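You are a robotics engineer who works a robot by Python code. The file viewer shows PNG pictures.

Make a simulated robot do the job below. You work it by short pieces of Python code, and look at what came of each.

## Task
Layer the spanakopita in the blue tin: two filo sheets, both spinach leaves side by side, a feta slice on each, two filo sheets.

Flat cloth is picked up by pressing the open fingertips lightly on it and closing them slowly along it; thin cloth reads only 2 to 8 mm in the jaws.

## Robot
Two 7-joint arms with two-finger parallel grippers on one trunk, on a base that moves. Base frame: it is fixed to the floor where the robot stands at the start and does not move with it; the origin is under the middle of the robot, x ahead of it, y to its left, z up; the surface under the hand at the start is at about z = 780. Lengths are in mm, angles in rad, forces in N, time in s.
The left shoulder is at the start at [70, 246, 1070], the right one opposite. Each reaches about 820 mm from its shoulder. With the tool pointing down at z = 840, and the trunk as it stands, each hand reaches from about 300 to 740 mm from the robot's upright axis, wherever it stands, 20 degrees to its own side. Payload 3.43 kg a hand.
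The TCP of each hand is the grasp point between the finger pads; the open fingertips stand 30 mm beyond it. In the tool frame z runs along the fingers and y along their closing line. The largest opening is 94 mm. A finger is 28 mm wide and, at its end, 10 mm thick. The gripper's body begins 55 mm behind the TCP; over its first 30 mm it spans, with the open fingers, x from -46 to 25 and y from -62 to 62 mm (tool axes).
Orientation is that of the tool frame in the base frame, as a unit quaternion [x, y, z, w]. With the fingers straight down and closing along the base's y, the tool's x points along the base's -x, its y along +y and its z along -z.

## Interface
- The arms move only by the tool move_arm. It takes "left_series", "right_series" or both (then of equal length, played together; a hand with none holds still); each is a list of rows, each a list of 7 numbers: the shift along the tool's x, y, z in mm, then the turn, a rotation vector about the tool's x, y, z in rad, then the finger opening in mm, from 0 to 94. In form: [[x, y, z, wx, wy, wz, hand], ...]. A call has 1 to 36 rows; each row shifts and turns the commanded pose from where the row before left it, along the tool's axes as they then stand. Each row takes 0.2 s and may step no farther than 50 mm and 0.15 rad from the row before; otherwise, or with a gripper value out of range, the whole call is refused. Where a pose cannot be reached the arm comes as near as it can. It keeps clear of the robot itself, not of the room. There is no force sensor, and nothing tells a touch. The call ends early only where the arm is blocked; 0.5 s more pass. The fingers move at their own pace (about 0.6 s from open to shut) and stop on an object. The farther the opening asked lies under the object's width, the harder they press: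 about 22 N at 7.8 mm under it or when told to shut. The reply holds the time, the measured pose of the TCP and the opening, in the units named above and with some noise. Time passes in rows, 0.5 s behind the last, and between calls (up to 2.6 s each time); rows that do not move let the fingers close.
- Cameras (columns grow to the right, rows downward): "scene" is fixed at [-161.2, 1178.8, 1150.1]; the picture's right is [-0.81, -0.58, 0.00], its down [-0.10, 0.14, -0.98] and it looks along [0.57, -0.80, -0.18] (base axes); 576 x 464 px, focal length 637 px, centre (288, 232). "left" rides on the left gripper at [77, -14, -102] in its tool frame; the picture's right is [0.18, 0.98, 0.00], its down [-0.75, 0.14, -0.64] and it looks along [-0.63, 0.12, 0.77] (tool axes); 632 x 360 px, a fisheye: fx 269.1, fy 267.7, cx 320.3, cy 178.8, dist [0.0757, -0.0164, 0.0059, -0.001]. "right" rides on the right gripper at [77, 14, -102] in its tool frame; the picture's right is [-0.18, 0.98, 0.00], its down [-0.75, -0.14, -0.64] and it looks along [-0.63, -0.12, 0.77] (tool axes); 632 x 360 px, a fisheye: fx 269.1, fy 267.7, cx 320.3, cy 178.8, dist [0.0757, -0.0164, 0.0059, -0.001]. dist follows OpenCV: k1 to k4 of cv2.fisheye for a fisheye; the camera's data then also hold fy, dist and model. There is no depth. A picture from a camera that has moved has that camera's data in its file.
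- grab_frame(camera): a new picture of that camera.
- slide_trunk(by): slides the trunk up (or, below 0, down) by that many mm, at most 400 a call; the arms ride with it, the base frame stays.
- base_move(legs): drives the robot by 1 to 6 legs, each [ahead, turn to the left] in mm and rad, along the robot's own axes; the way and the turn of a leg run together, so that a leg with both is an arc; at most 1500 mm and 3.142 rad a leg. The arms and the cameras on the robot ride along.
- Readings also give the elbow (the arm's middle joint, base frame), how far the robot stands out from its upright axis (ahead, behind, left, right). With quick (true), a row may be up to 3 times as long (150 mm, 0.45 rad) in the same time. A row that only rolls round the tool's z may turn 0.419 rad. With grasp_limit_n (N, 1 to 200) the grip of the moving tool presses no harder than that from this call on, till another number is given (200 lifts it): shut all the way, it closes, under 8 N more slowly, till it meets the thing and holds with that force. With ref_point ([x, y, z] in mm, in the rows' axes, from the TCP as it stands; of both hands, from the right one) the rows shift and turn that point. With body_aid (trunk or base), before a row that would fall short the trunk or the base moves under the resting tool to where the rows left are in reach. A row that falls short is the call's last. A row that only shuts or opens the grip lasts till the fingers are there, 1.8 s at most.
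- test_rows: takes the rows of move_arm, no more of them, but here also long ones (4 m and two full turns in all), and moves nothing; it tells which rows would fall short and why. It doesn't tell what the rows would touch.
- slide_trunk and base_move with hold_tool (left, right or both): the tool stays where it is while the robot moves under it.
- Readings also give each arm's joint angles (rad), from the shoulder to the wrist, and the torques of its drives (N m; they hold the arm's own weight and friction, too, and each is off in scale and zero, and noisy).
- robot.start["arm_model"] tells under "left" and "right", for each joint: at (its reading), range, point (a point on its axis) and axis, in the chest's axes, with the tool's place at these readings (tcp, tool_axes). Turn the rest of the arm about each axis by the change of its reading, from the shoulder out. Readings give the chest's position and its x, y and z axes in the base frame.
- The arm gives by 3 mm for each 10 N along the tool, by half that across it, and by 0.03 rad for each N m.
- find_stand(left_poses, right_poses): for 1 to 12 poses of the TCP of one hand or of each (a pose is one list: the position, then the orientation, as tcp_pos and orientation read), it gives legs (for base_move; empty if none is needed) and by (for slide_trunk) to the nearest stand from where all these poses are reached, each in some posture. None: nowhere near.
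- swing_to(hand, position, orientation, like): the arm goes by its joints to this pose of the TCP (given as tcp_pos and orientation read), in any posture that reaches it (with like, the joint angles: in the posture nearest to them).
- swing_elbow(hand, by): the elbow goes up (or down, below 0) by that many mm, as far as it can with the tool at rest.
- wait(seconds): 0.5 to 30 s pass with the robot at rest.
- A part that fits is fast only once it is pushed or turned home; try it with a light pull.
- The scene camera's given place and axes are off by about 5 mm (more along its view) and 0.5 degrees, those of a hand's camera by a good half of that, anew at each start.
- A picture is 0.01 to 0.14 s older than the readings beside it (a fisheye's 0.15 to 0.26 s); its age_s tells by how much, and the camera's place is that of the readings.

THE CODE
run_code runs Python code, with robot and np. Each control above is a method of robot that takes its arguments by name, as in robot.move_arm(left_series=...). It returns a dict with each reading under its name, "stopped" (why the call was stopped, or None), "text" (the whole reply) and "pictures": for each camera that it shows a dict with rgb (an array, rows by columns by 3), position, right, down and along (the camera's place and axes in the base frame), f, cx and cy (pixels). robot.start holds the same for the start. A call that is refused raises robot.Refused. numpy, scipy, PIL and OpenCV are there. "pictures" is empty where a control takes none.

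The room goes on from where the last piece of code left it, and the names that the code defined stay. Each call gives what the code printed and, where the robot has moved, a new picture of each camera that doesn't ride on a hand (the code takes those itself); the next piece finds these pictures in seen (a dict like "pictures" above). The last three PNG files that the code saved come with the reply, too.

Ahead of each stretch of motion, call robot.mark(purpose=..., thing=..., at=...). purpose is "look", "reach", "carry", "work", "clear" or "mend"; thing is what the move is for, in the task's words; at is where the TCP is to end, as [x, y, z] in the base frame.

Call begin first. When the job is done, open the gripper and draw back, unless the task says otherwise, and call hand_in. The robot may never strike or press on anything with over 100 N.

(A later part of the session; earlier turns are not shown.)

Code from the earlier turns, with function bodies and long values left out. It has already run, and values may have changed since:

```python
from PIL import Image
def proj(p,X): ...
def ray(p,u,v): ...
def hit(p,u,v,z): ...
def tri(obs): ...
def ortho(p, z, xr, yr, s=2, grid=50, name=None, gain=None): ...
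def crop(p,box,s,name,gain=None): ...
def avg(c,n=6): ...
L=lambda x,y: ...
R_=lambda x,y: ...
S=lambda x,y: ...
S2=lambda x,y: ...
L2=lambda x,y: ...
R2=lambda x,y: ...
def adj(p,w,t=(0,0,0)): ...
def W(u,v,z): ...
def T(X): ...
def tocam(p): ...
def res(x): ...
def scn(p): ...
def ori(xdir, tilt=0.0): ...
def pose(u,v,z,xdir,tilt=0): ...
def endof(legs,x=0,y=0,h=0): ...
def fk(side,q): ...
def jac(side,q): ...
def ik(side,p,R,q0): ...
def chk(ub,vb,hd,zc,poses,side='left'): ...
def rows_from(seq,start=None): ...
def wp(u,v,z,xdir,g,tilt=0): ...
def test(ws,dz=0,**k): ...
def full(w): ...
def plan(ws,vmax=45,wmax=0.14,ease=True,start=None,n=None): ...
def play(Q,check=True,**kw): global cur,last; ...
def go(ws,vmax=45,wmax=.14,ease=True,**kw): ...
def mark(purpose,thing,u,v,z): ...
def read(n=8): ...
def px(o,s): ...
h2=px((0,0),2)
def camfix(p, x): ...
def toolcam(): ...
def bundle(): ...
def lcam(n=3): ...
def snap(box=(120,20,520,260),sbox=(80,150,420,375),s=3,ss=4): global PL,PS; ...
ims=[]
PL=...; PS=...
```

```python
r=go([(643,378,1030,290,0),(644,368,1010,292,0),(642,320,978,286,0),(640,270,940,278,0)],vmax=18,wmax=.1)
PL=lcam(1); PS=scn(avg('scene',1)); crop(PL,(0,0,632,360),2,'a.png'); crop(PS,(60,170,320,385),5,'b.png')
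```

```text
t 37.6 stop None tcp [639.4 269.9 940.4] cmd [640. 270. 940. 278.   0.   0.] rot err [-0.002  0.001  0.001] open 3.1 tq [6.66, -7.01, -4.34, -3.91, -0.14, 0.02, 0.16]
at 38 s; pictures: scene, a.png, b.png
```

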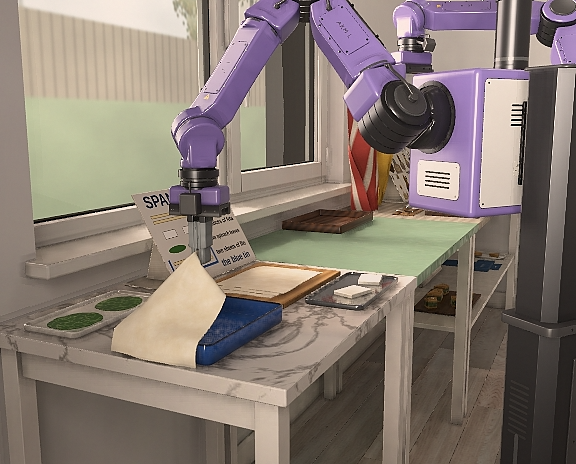

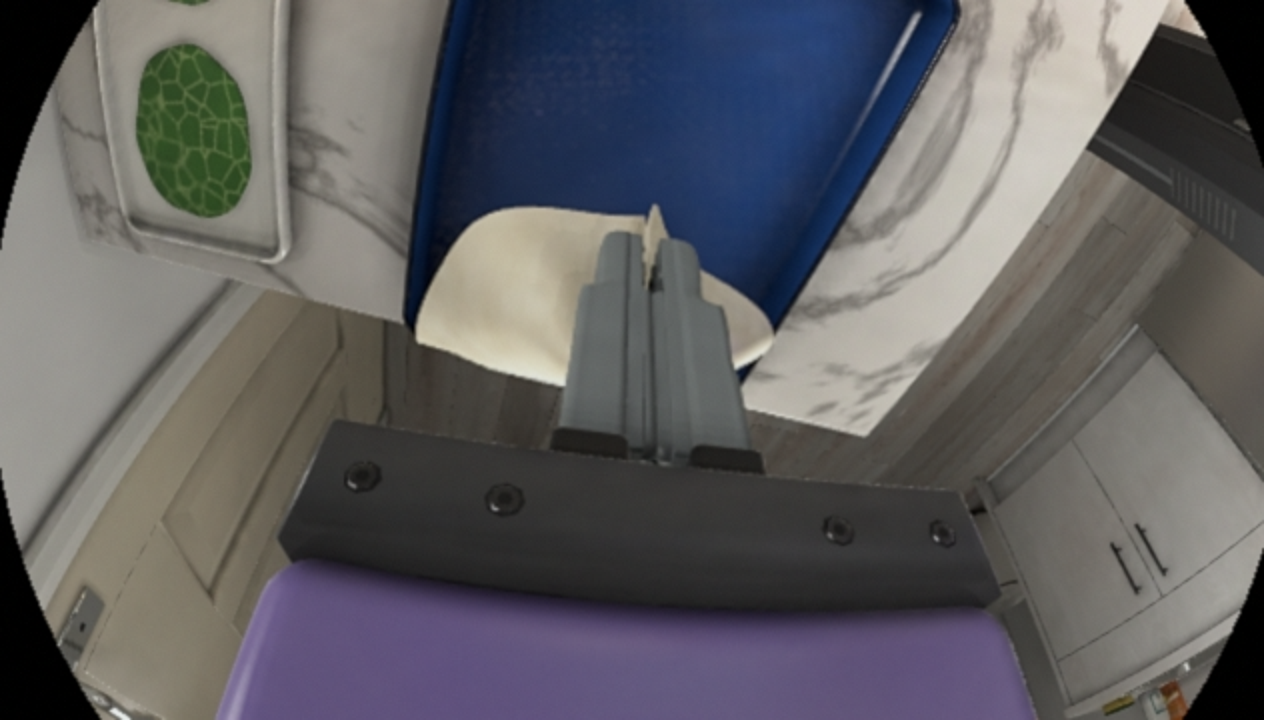

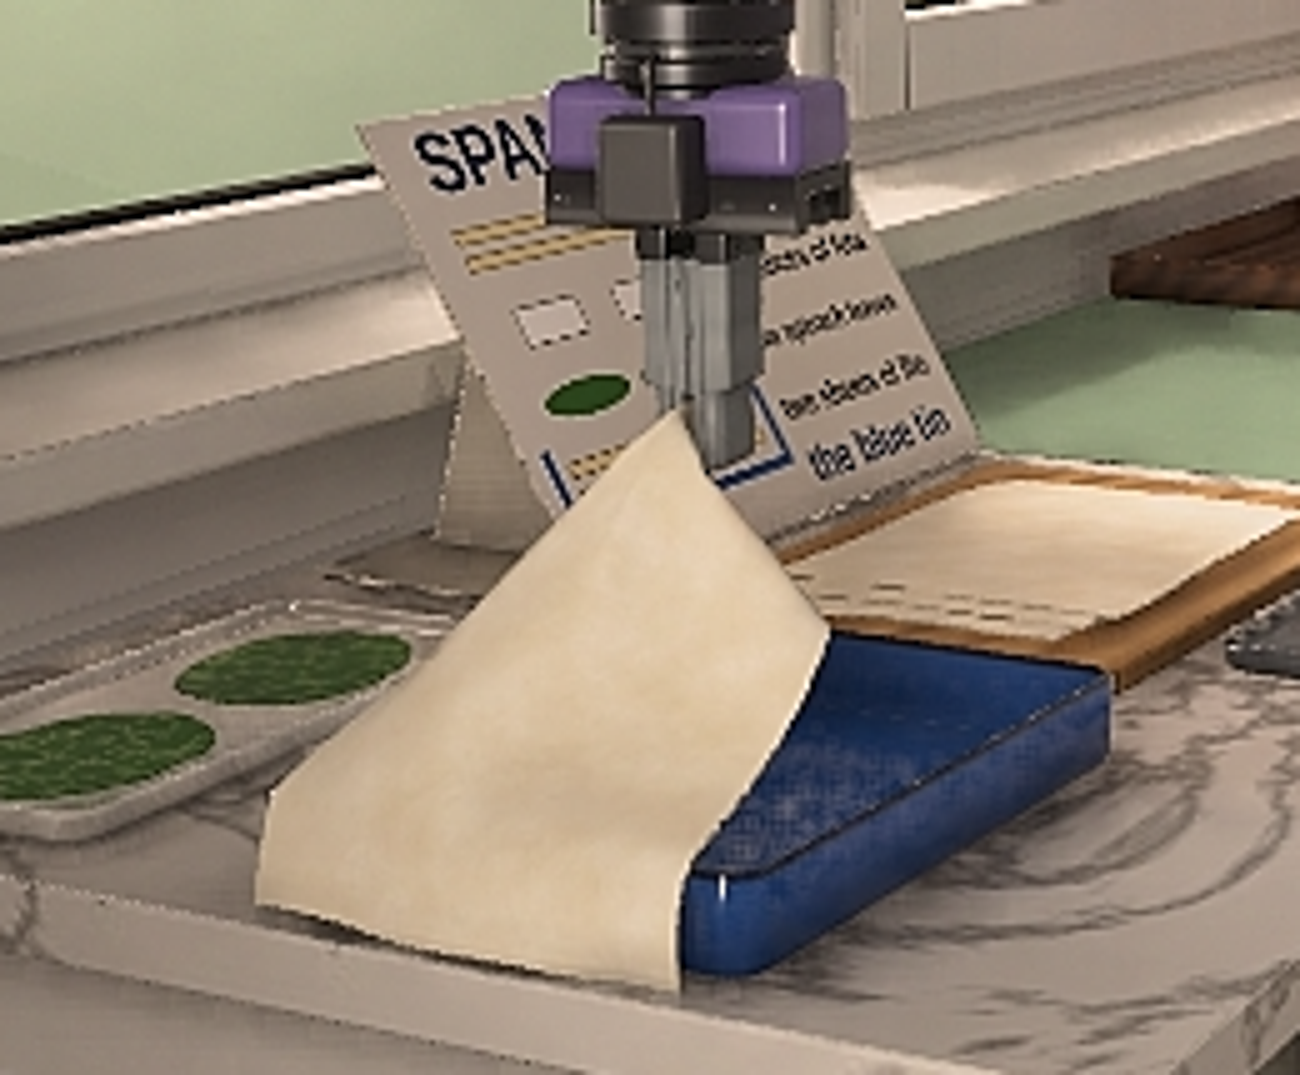

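```python
s5=px((60,170),5)
print(T(hit(PS,*s5(688,868),817)).round(),T(hit(PS,*s5(270,795),817)).round(),T(hit(PS,*s5(680,992),781)).round(),T(hit(PS,*s5(256,903),781)).round())
ortho(tocam(PL),815,(500,780),(160,440),3,name='c.png',grid=20)
r=go([(638,225,885,273,0),(637,190,846,270,0),(637,171,828,270,0)],vmax=16,wmax=.1)
PL=lcam(1); PS=scn(avg('scene',1)); crop(PL,(0,0,632,360),2,'a.png'); crop(PS,(60,200,320,385),5,'b.png')
```

```text
[561. 401. 817.] [725. 399. 817.] [558. 410. 781.] [729. 405. 781.]
t 40.6 stop None tcp [638.4 171.8 828.3] cmd [637. 171. 828. 270.   0.   0.] rot err [-0.001 -0.004 -0.001] open 3.1 tq [8.0, -5.29, -2.0, -1.88, -0.11, -0.09, 0.18]
at 41 s; pictures: scene, c.png, a.png, b.png
```

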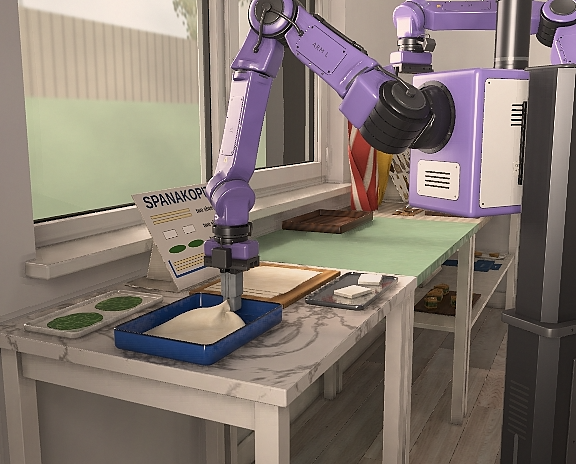

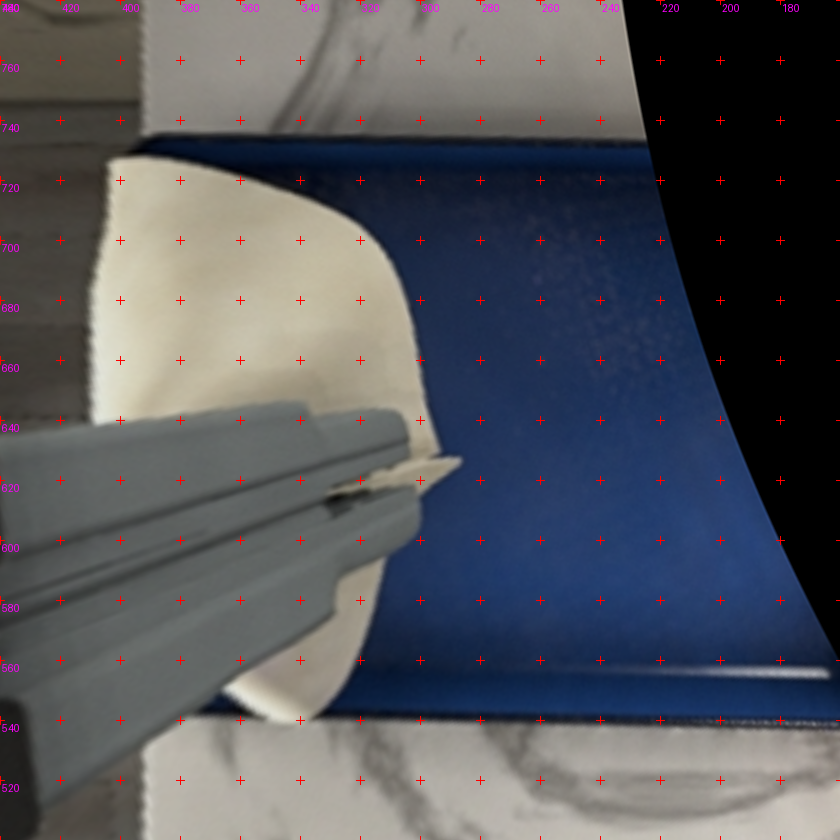

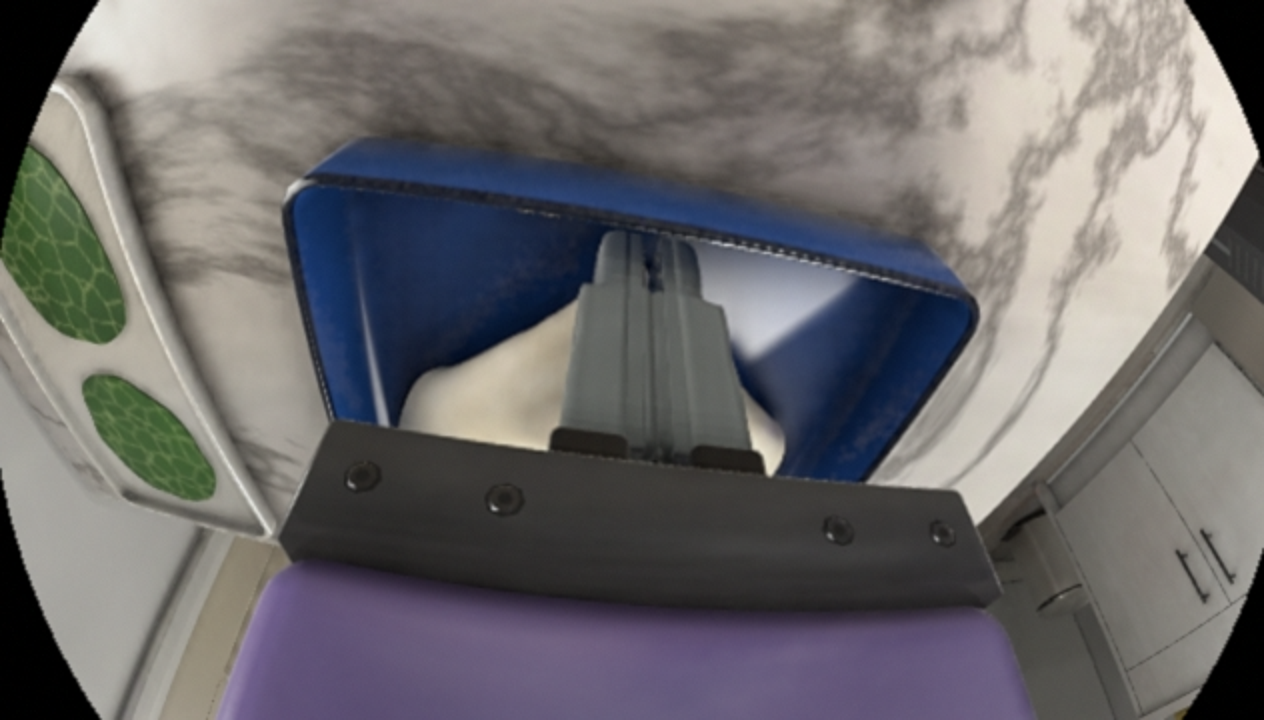

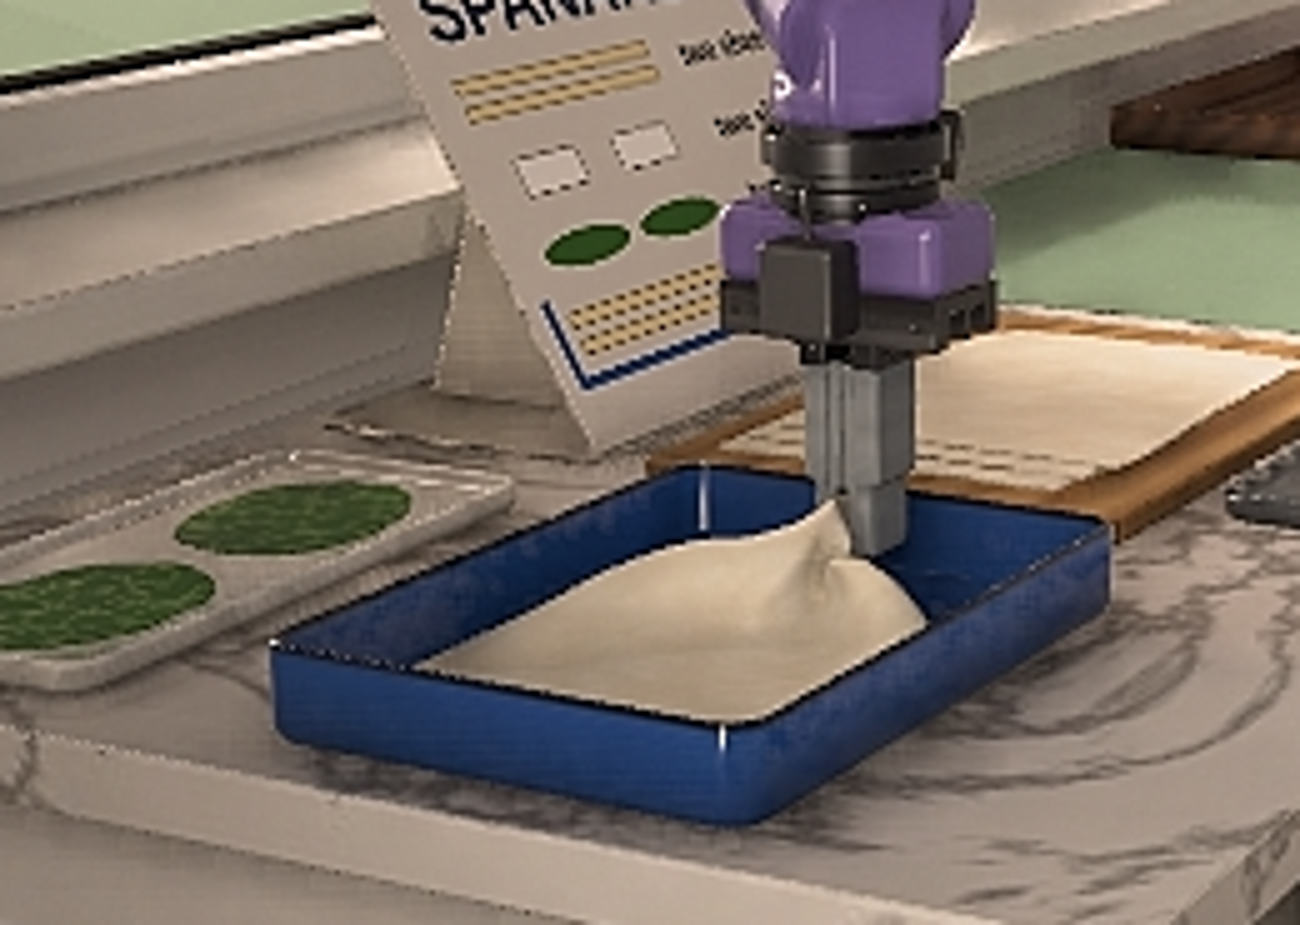

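```python
mark('mend','first filo sheet, corners rolled under',638,245,935)
r=go([(638,182,860,270,0),(638,210,900,270,0),(638,245,935,270,0)],vmax=20,wmax=.1)
PL=lcam(1); PS=scn(avg('scene',1)); crop(PL,(0,0,632,360),2,'a.png'); crop(PS,(60,200,320,385),5,'b.png')
```

```text
t 43.1 stop None tcp [638.5 245.6 933.4] cmd [638. 245. 935. 270.   0.   0.] rot err [-0.003 -0.    -0.001] open 3.1 tq [6.17, -6.16, -3.96, -4.05, -0.13, -0.07, 0.21]
at 43 s; pictures: scene, a.png, b.png
```

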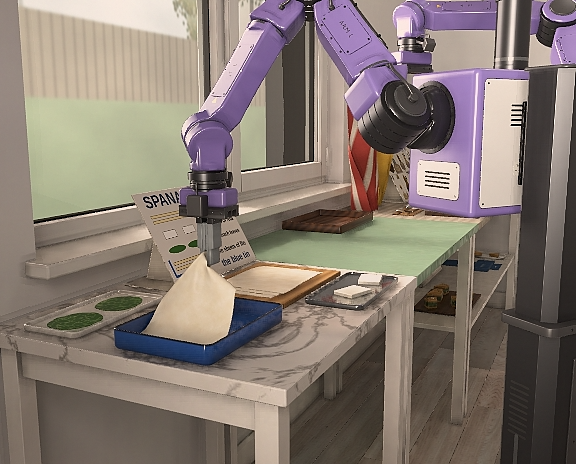

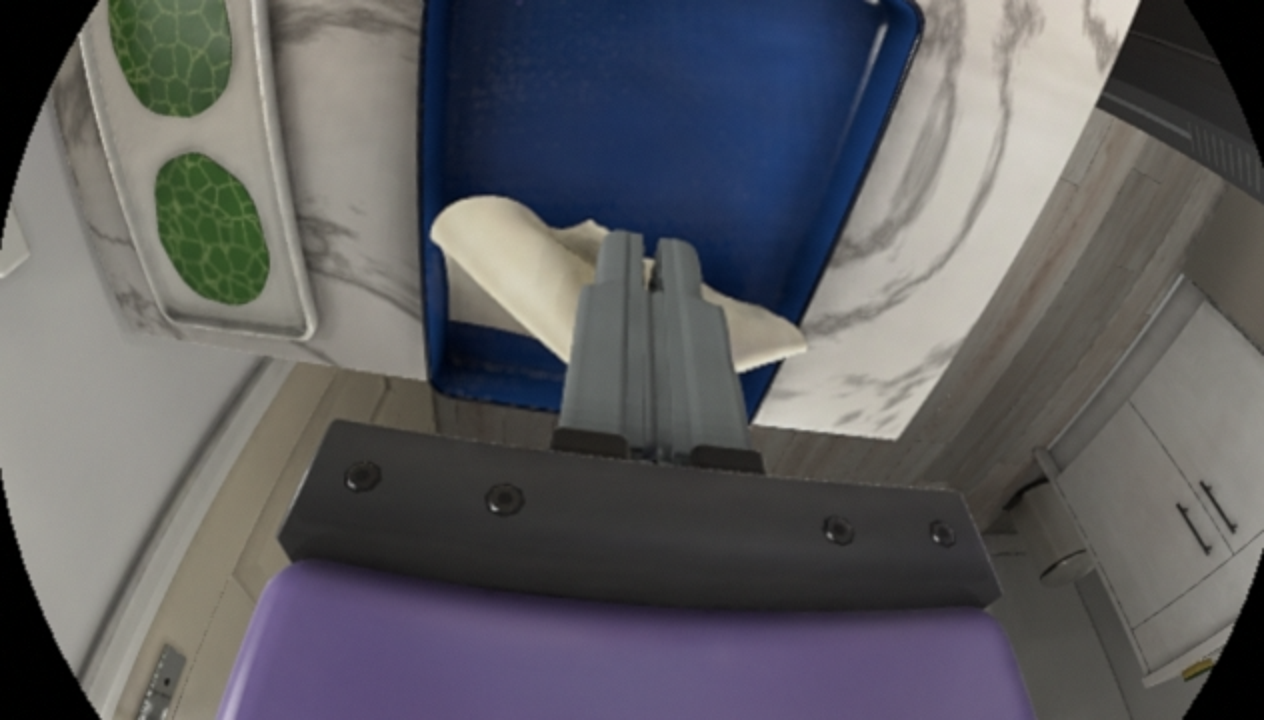

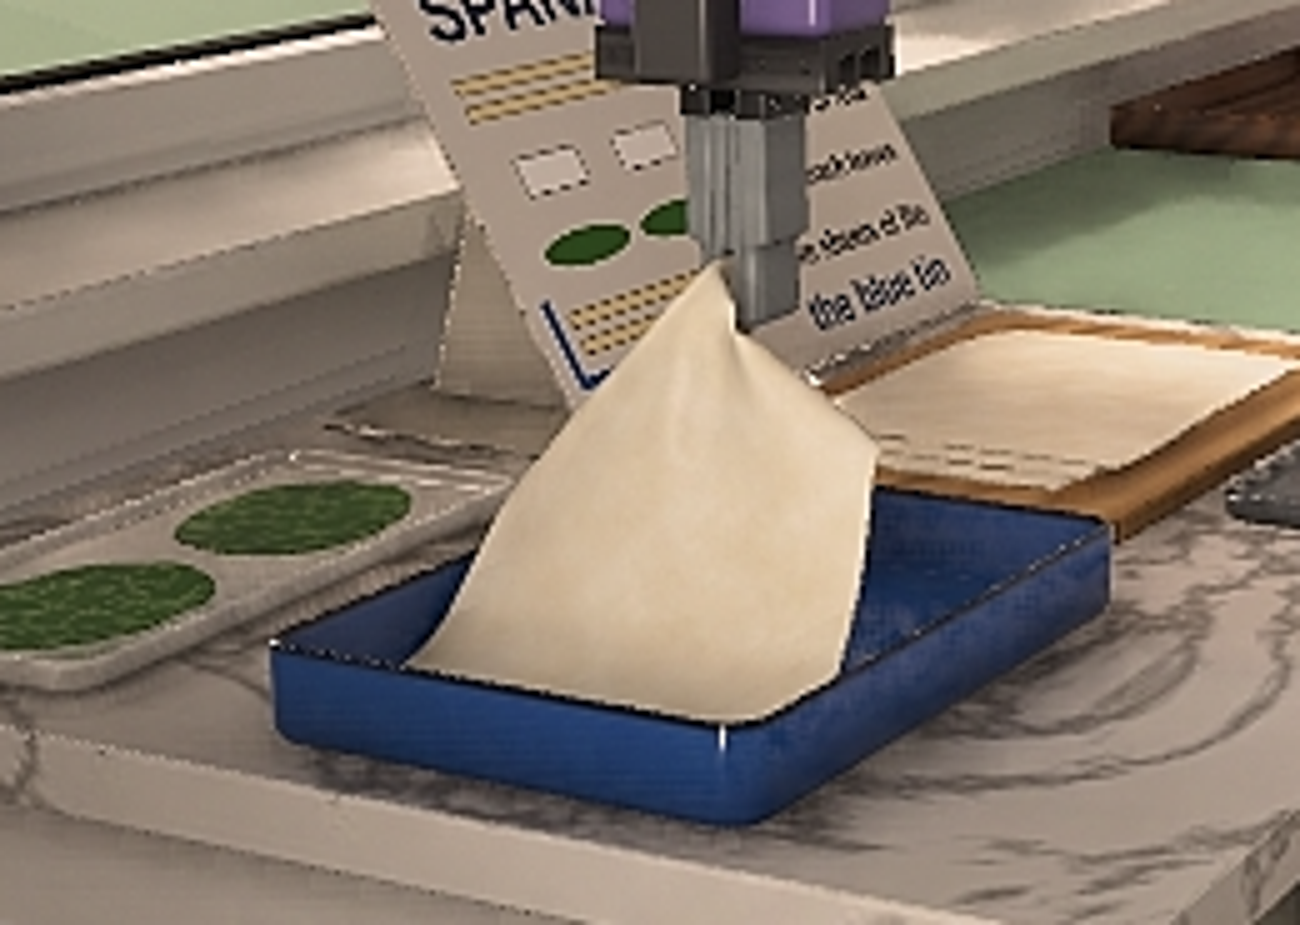

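```python
PL=lcam(2); PS=scn(avg('scene',2))
crop(PL,(200,80,420,220),6,'a.png',gain=(0,230)); crop(PS,(125,240,255,350),9,'b.png',gain=(30,240))
s5=px((60,200),5)
X,e=tri([(PS,*s5(878,452)),(PL,*h2(805,347))]); print('near corner',T(X).round(),e)
print('free end',T(hit(PL,*h2(450,320),784)).round(),T(hit(PL,*h2(525,335),784)).round())
for z in (800,820,840,860,880): print(z,T(hit(PL,*h2(590,222),z)).round(),T(hit(PL,*h2(435,232),z)).round(),T(hit(PL,*h2(490,197),z)).round())
```

```text
near corner [563. 284. 872.] [array([-1.3,  0.1]), array([ 2.7, -0.6])]
free end [732. 367. 784.] [686. 370. 784.]
800 [657. 283. 800.] [733. 300. 800.] [706. 277. 800.]
820 [657. 273. 820.] [727. 289. 820.] [701. 268. 820.]
840 [656. 263. 840.] [720. 277. 840.] [697. 258. 840.]
860 [656. 253. 860.] [713. 266. 860.] [693. 249. 860.]
880 [656. 243. 880.] [706. 255. 880.] [688. 240. 880.]
at 43 s; pictures: a.png, b.png
```

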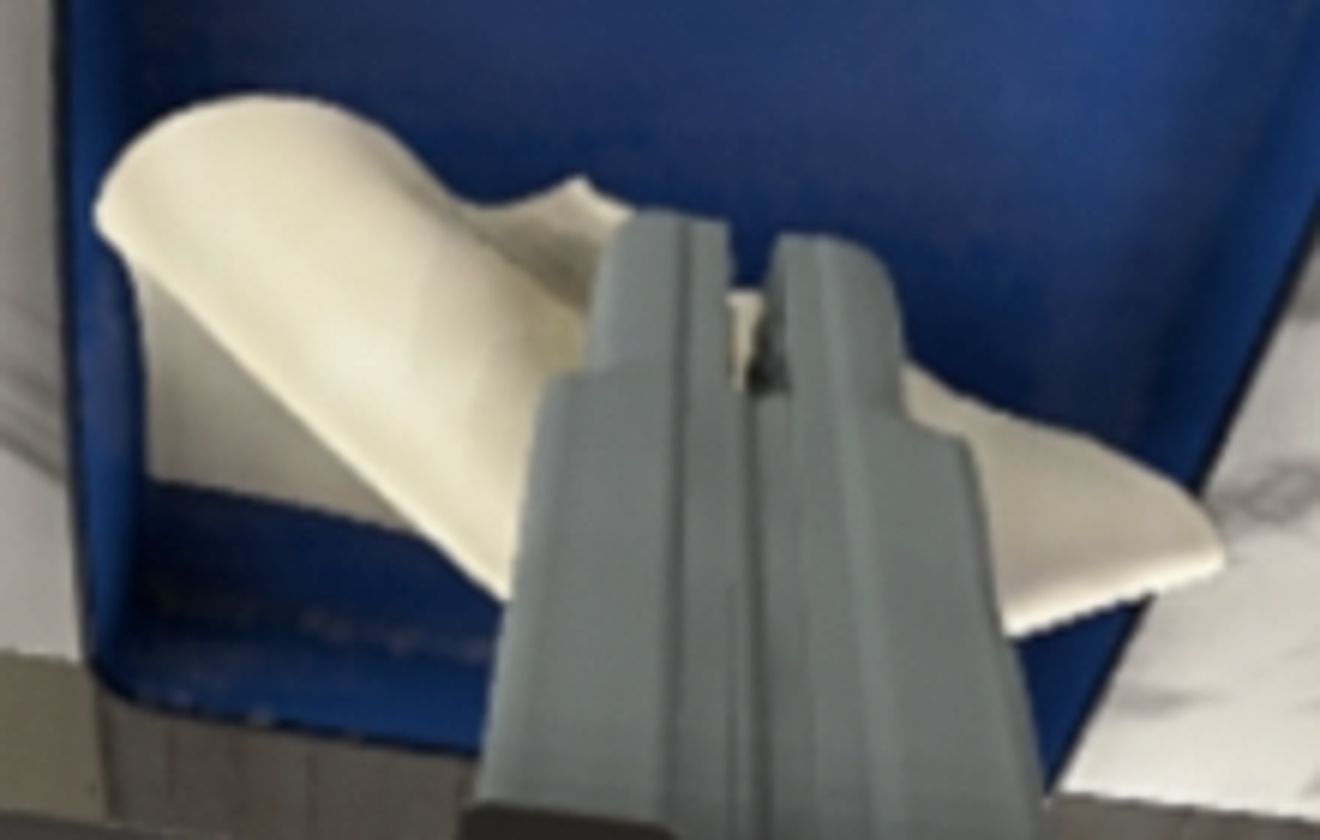

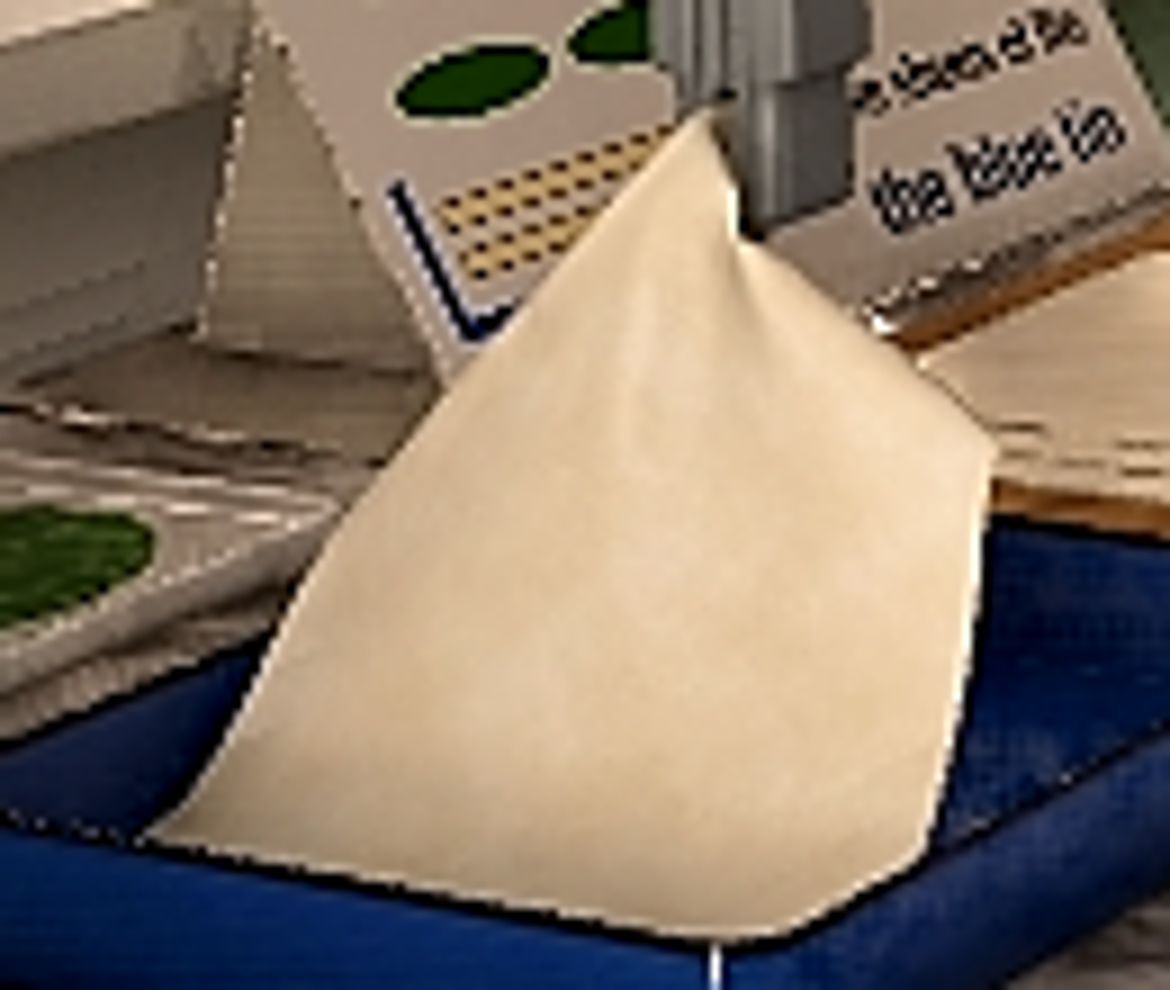

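```python
mark('mend','first filo sheet, lay it leftward',634,118,1016)
r=go([(637,238,985,274,0),(635,180,1014,280,0),(634,118,1016,284,0)],vmax=22,wmax=.1)
PL=lcam(1); PS=scn(avg('scene',1)); crop(PL,(0,0,632,360),2,'a.png'); crop(PS,(100,160,340,385),5,'b.png')
```

```text
t 45.8 stop None tcp [ 635.1  116.9 1015.8] cmd [ 634.  118. 1016.  284.    0.    0.] rot err [ 0.001 -0.003  0.002] open 3.1 tq [7.83, -1.43, -4.05, -4.42, -0.24, 0.13, 0.27]
at 46 s; pictures: scene, a.png, b.png
```

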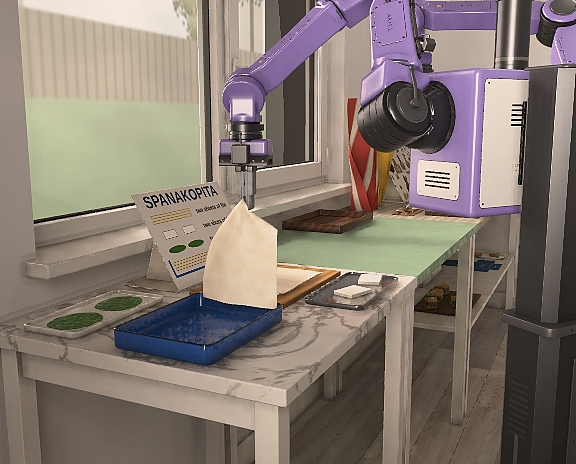

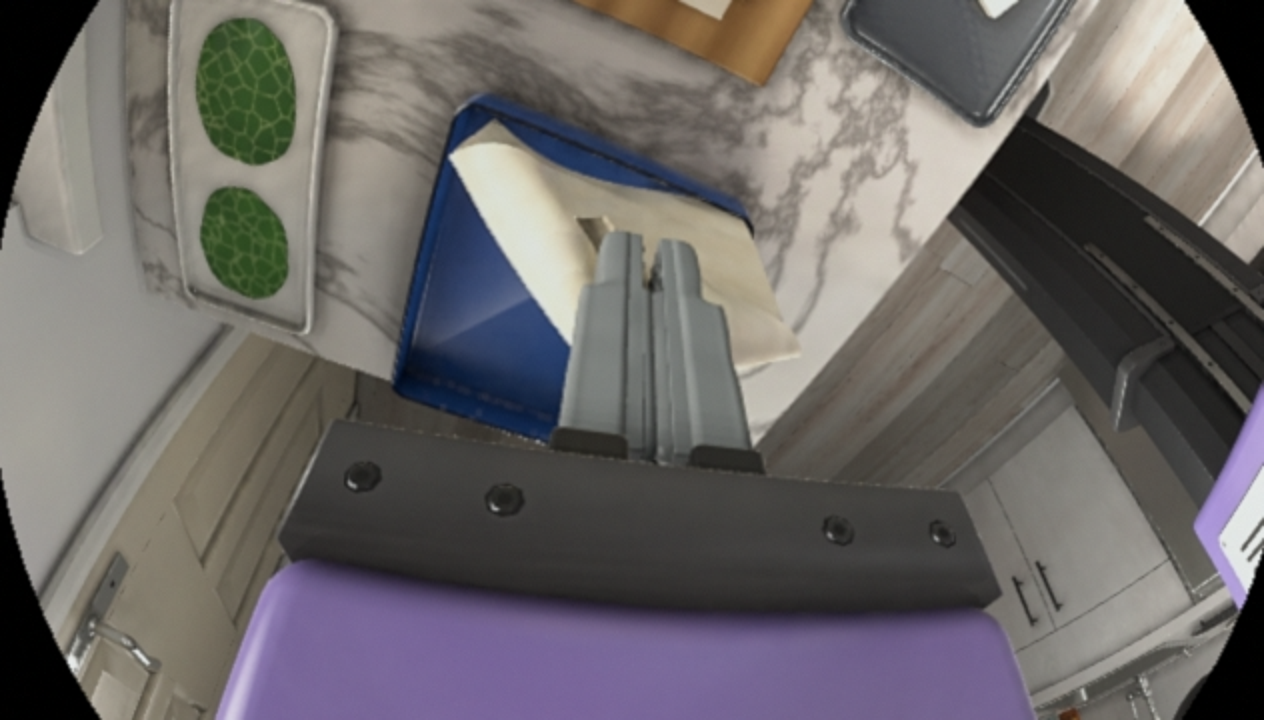

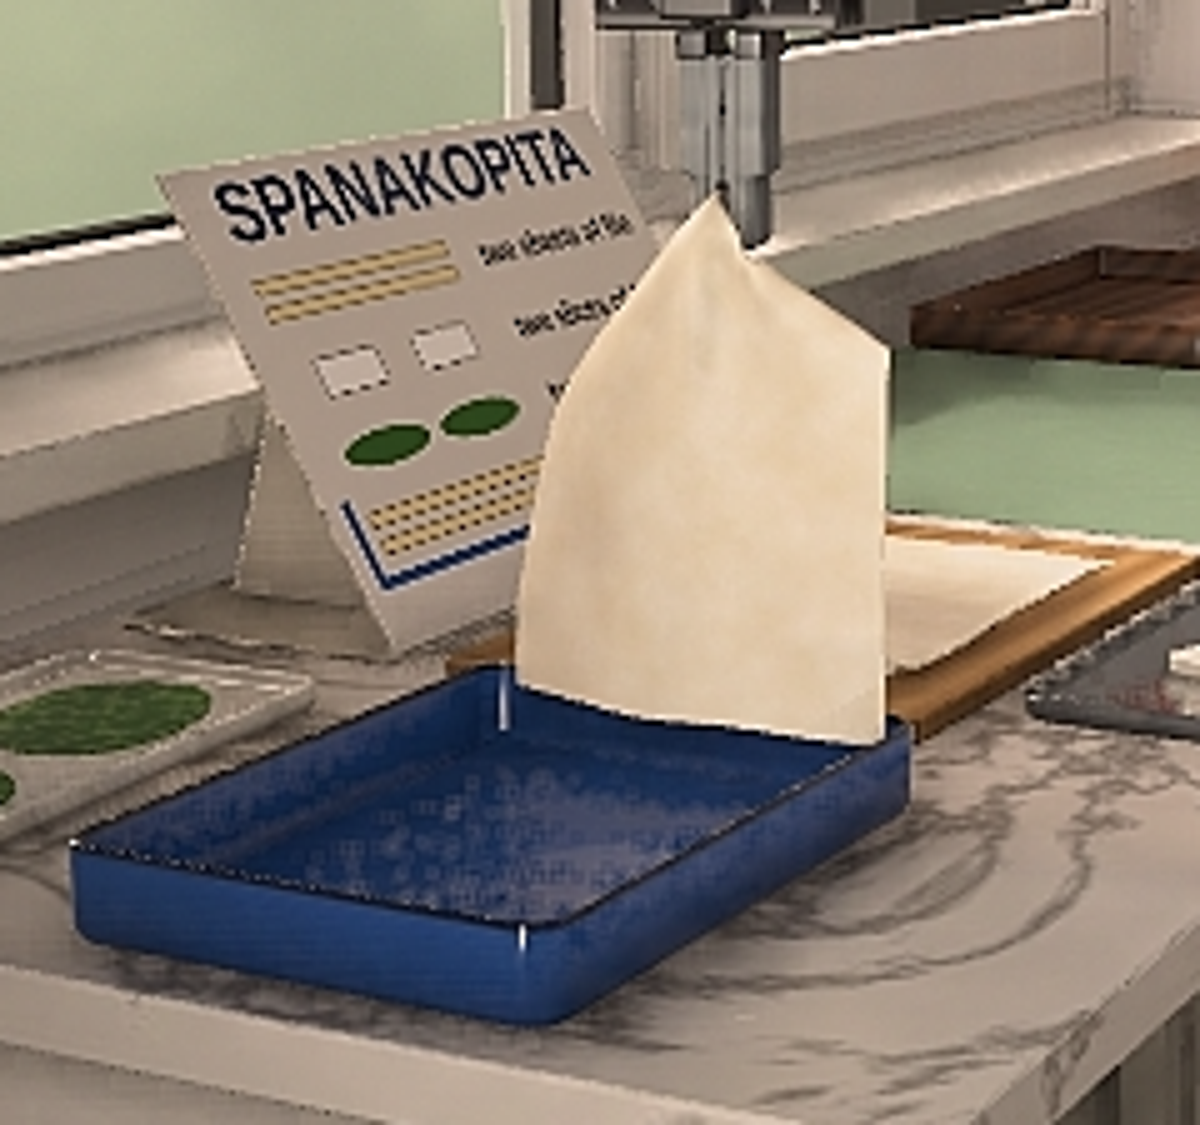

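```python
s5=px((100,160),5)
for a,b in [((518,683),(497,120)),((884,745),(746,221)),((889,350),(801,354)),((650,718),(610,183))]:
    X,e=tri([(PS,*s5(*a)),(PL,*h2(*b))]); print(T(X).round(),e)
PL=lcam(1); PS=scn(avg('scene',1))
ortho(tocam(PL),812,(500,780),(100,440),3,name='c.png',grid=20); crop(PS,(180,270,300,330),10,'b.png')
```

```text
[710. 153. 811.] [array([1. , 0.2]), array([-1.7,  0.4])]
[547. 153. 807.] [array([ 1.4, -0.3]), array([-2.1, -0. ])]
[552. 141. 954.] [array([ 0.2, -0.1]), array([-0.4, -0. ])]
[637. 166. 809.] [array([2.8, 0.2]), array([-4.3,  0.6])]
at 49 s; pictures: c.png, b.png
```

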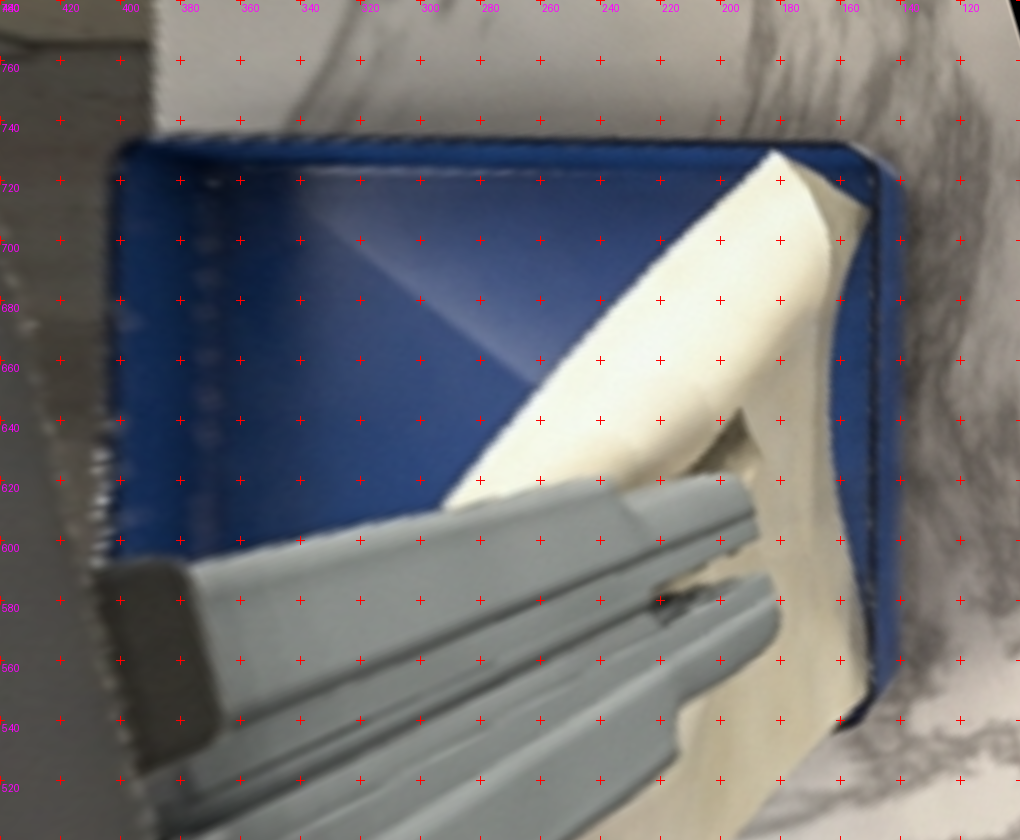

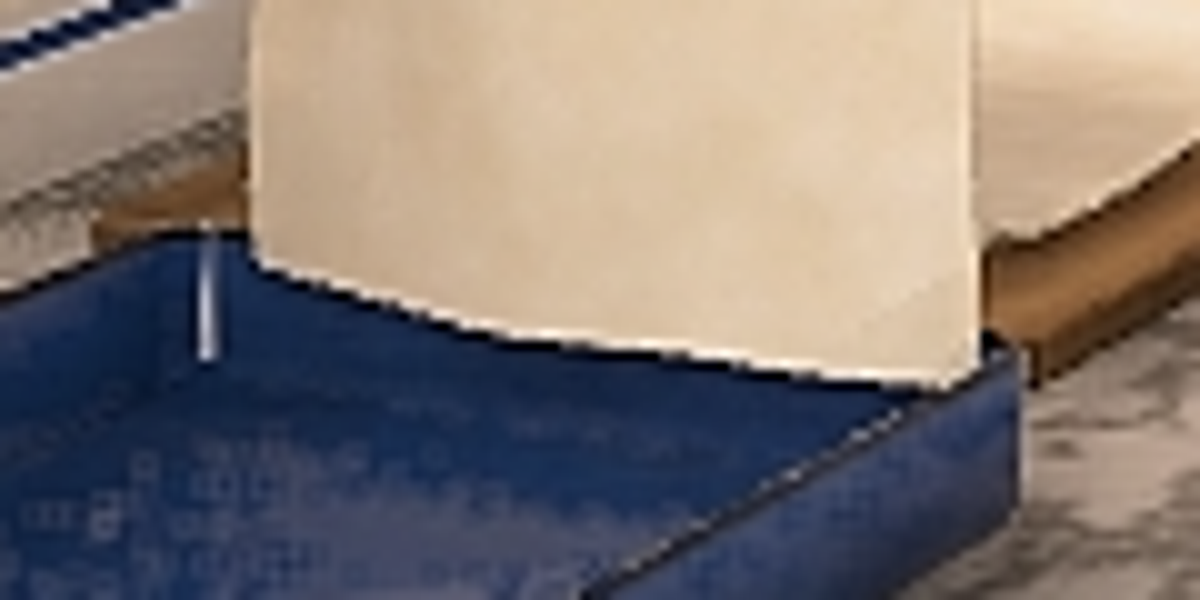

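```python
test([(642,126,992,282,0,4),(641,203,950,275,0,30),(639,272,900,271,0,50),(638,319,860,270,0,58),(638,349,833,270,0,60),(638,349,833,270,94,60),(638,400,880,270,94,55)])
mark('carry','first filo sheet',638,349,833)
r=go([(642,124,994,282,0,3),(642,160,976,278,0,16),(641,203,950,275,0,30),(639,272,900,271,0,50)],vmax=20,wmax=.1)
PL=lcam(1); PS=scn(avg('scene',1)); crop(PL,(0,0,632,360),2,'a.png'); crop(PS,(60,160,320,385),5,'b.png')
```

```text
every row is in reach
t 52.3 stop None tcp [638.  272.1 900.5] cmd [639. 272. 900. 271.   0.  50.] rot err [ 0.002 -0.003 -0.005] open 3.1 tq [2.3, -12.27, -2.45, -3.21, 0.12, -0.62, 0.12]
at 52 s; pictures: scene, a.png, b.png
```

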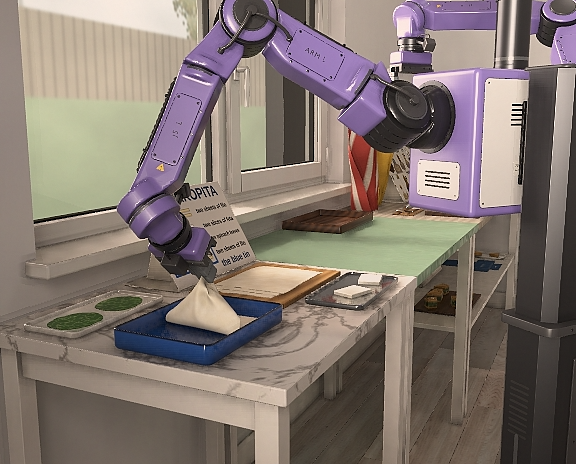

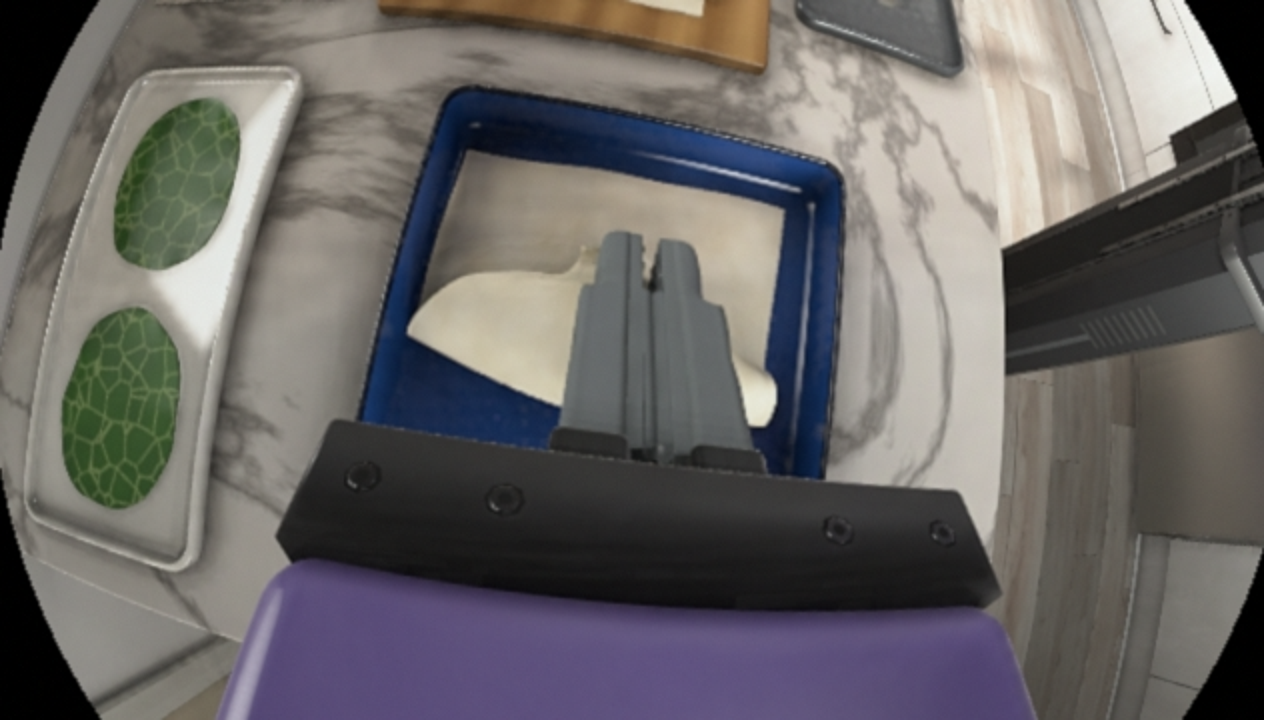

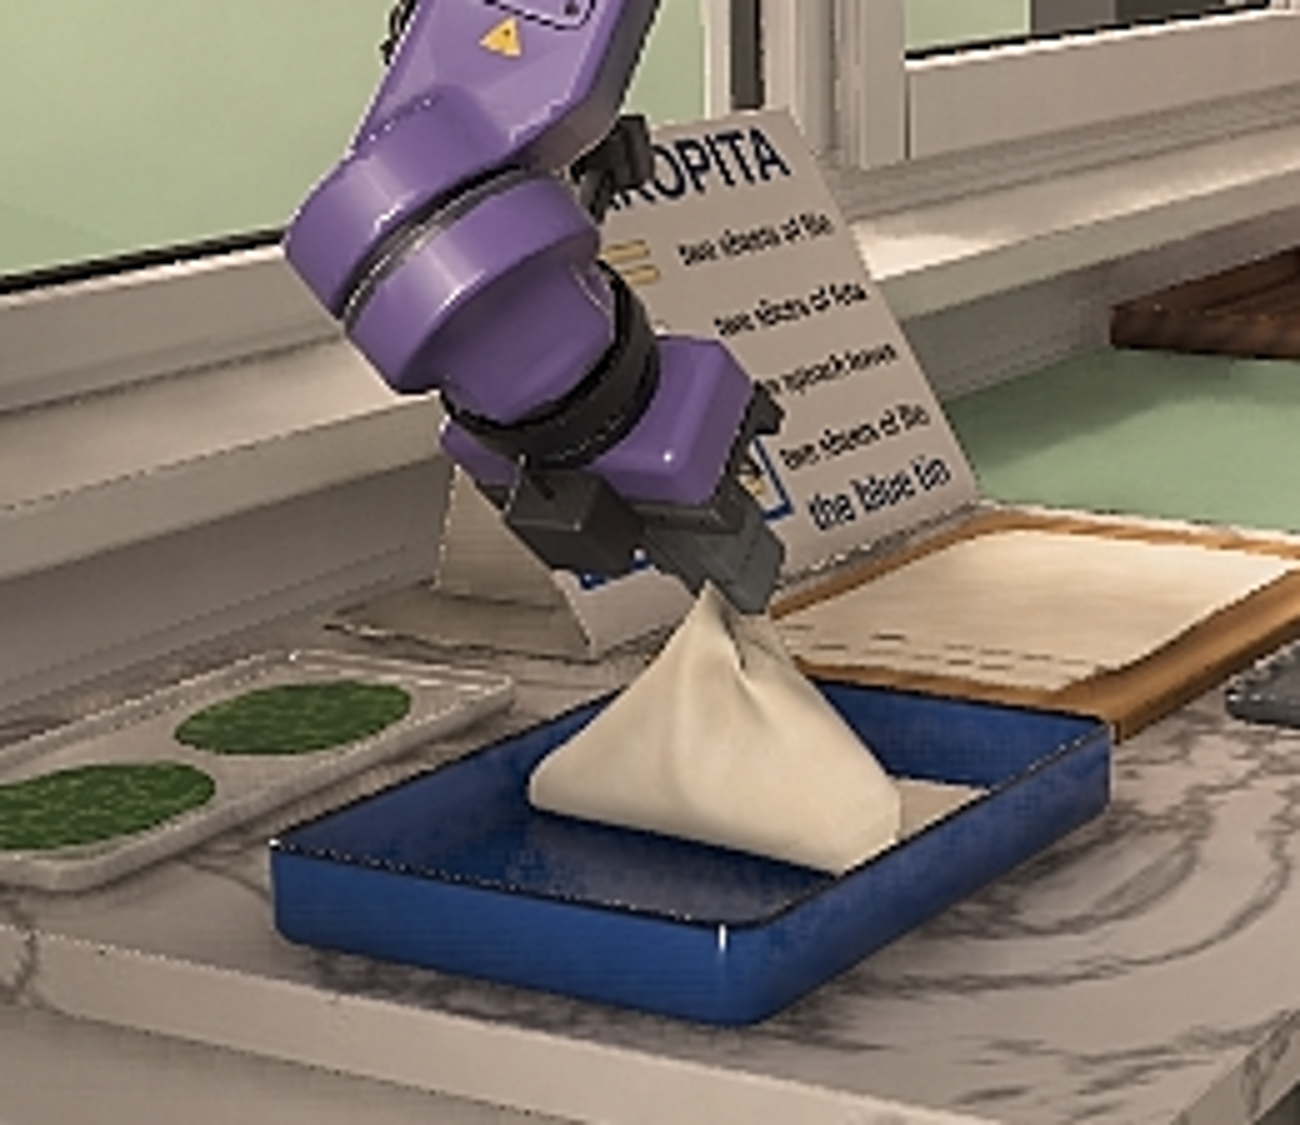

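```python
print([T(hit(PL,*h2(*a),785)).round() for a in [(467,150),(620,172),(785,209)]])
ortho(tocam(PL),785,(500,780),(100,440),3,name='c.png',grid=20)
```

```text
[array([725., 167., 785.]), array([647., 165., 785.]), array([560., 166., 785.])]
at 52 s; pictures: c.png
```

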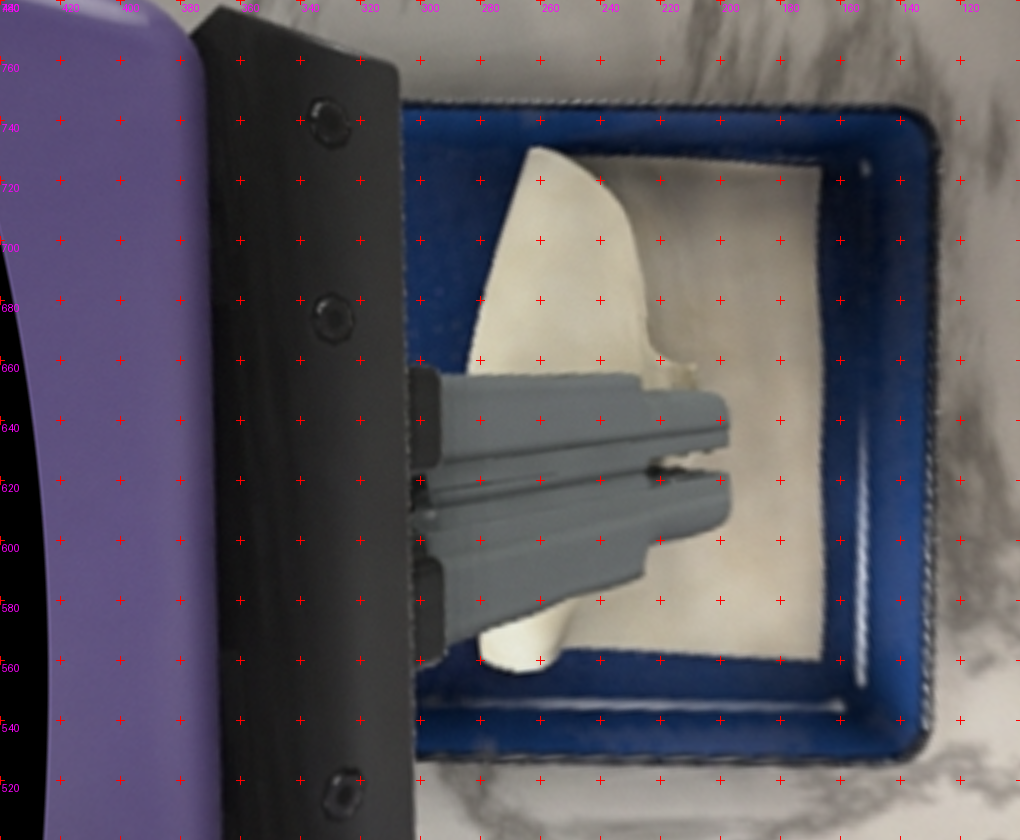

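```python
r=go([(635,317,860,270,0,58),(633,347,834,270,0,60)],vmax=18,wmax=.1)
PL=lcam(1); PS=scn(avg('scene',1)); crop(PL,(0,0,632,360),2,'a.png'); crop(PS,(40,180,300,385),5,'b.png')
print([T(hit(PL,*h2(*a),785)).round() for a in []])
ortho(tocam(PL),785,(500,780),(100,440),3,name='c.png',grid=20)
```

```text
t 54.7 stop None tcp [632.7 348.4 834.8] cmd [633. 347. 834. 270.   0.  60.] rot err [-0.     0.002  0.002] open 3.1 tq [-0.24, -14.16, -1.91, -4.28, 0.14, -0.58, 0.12]
[]
at 55 s; pictures: scene, a.png, b.png, c.png
```

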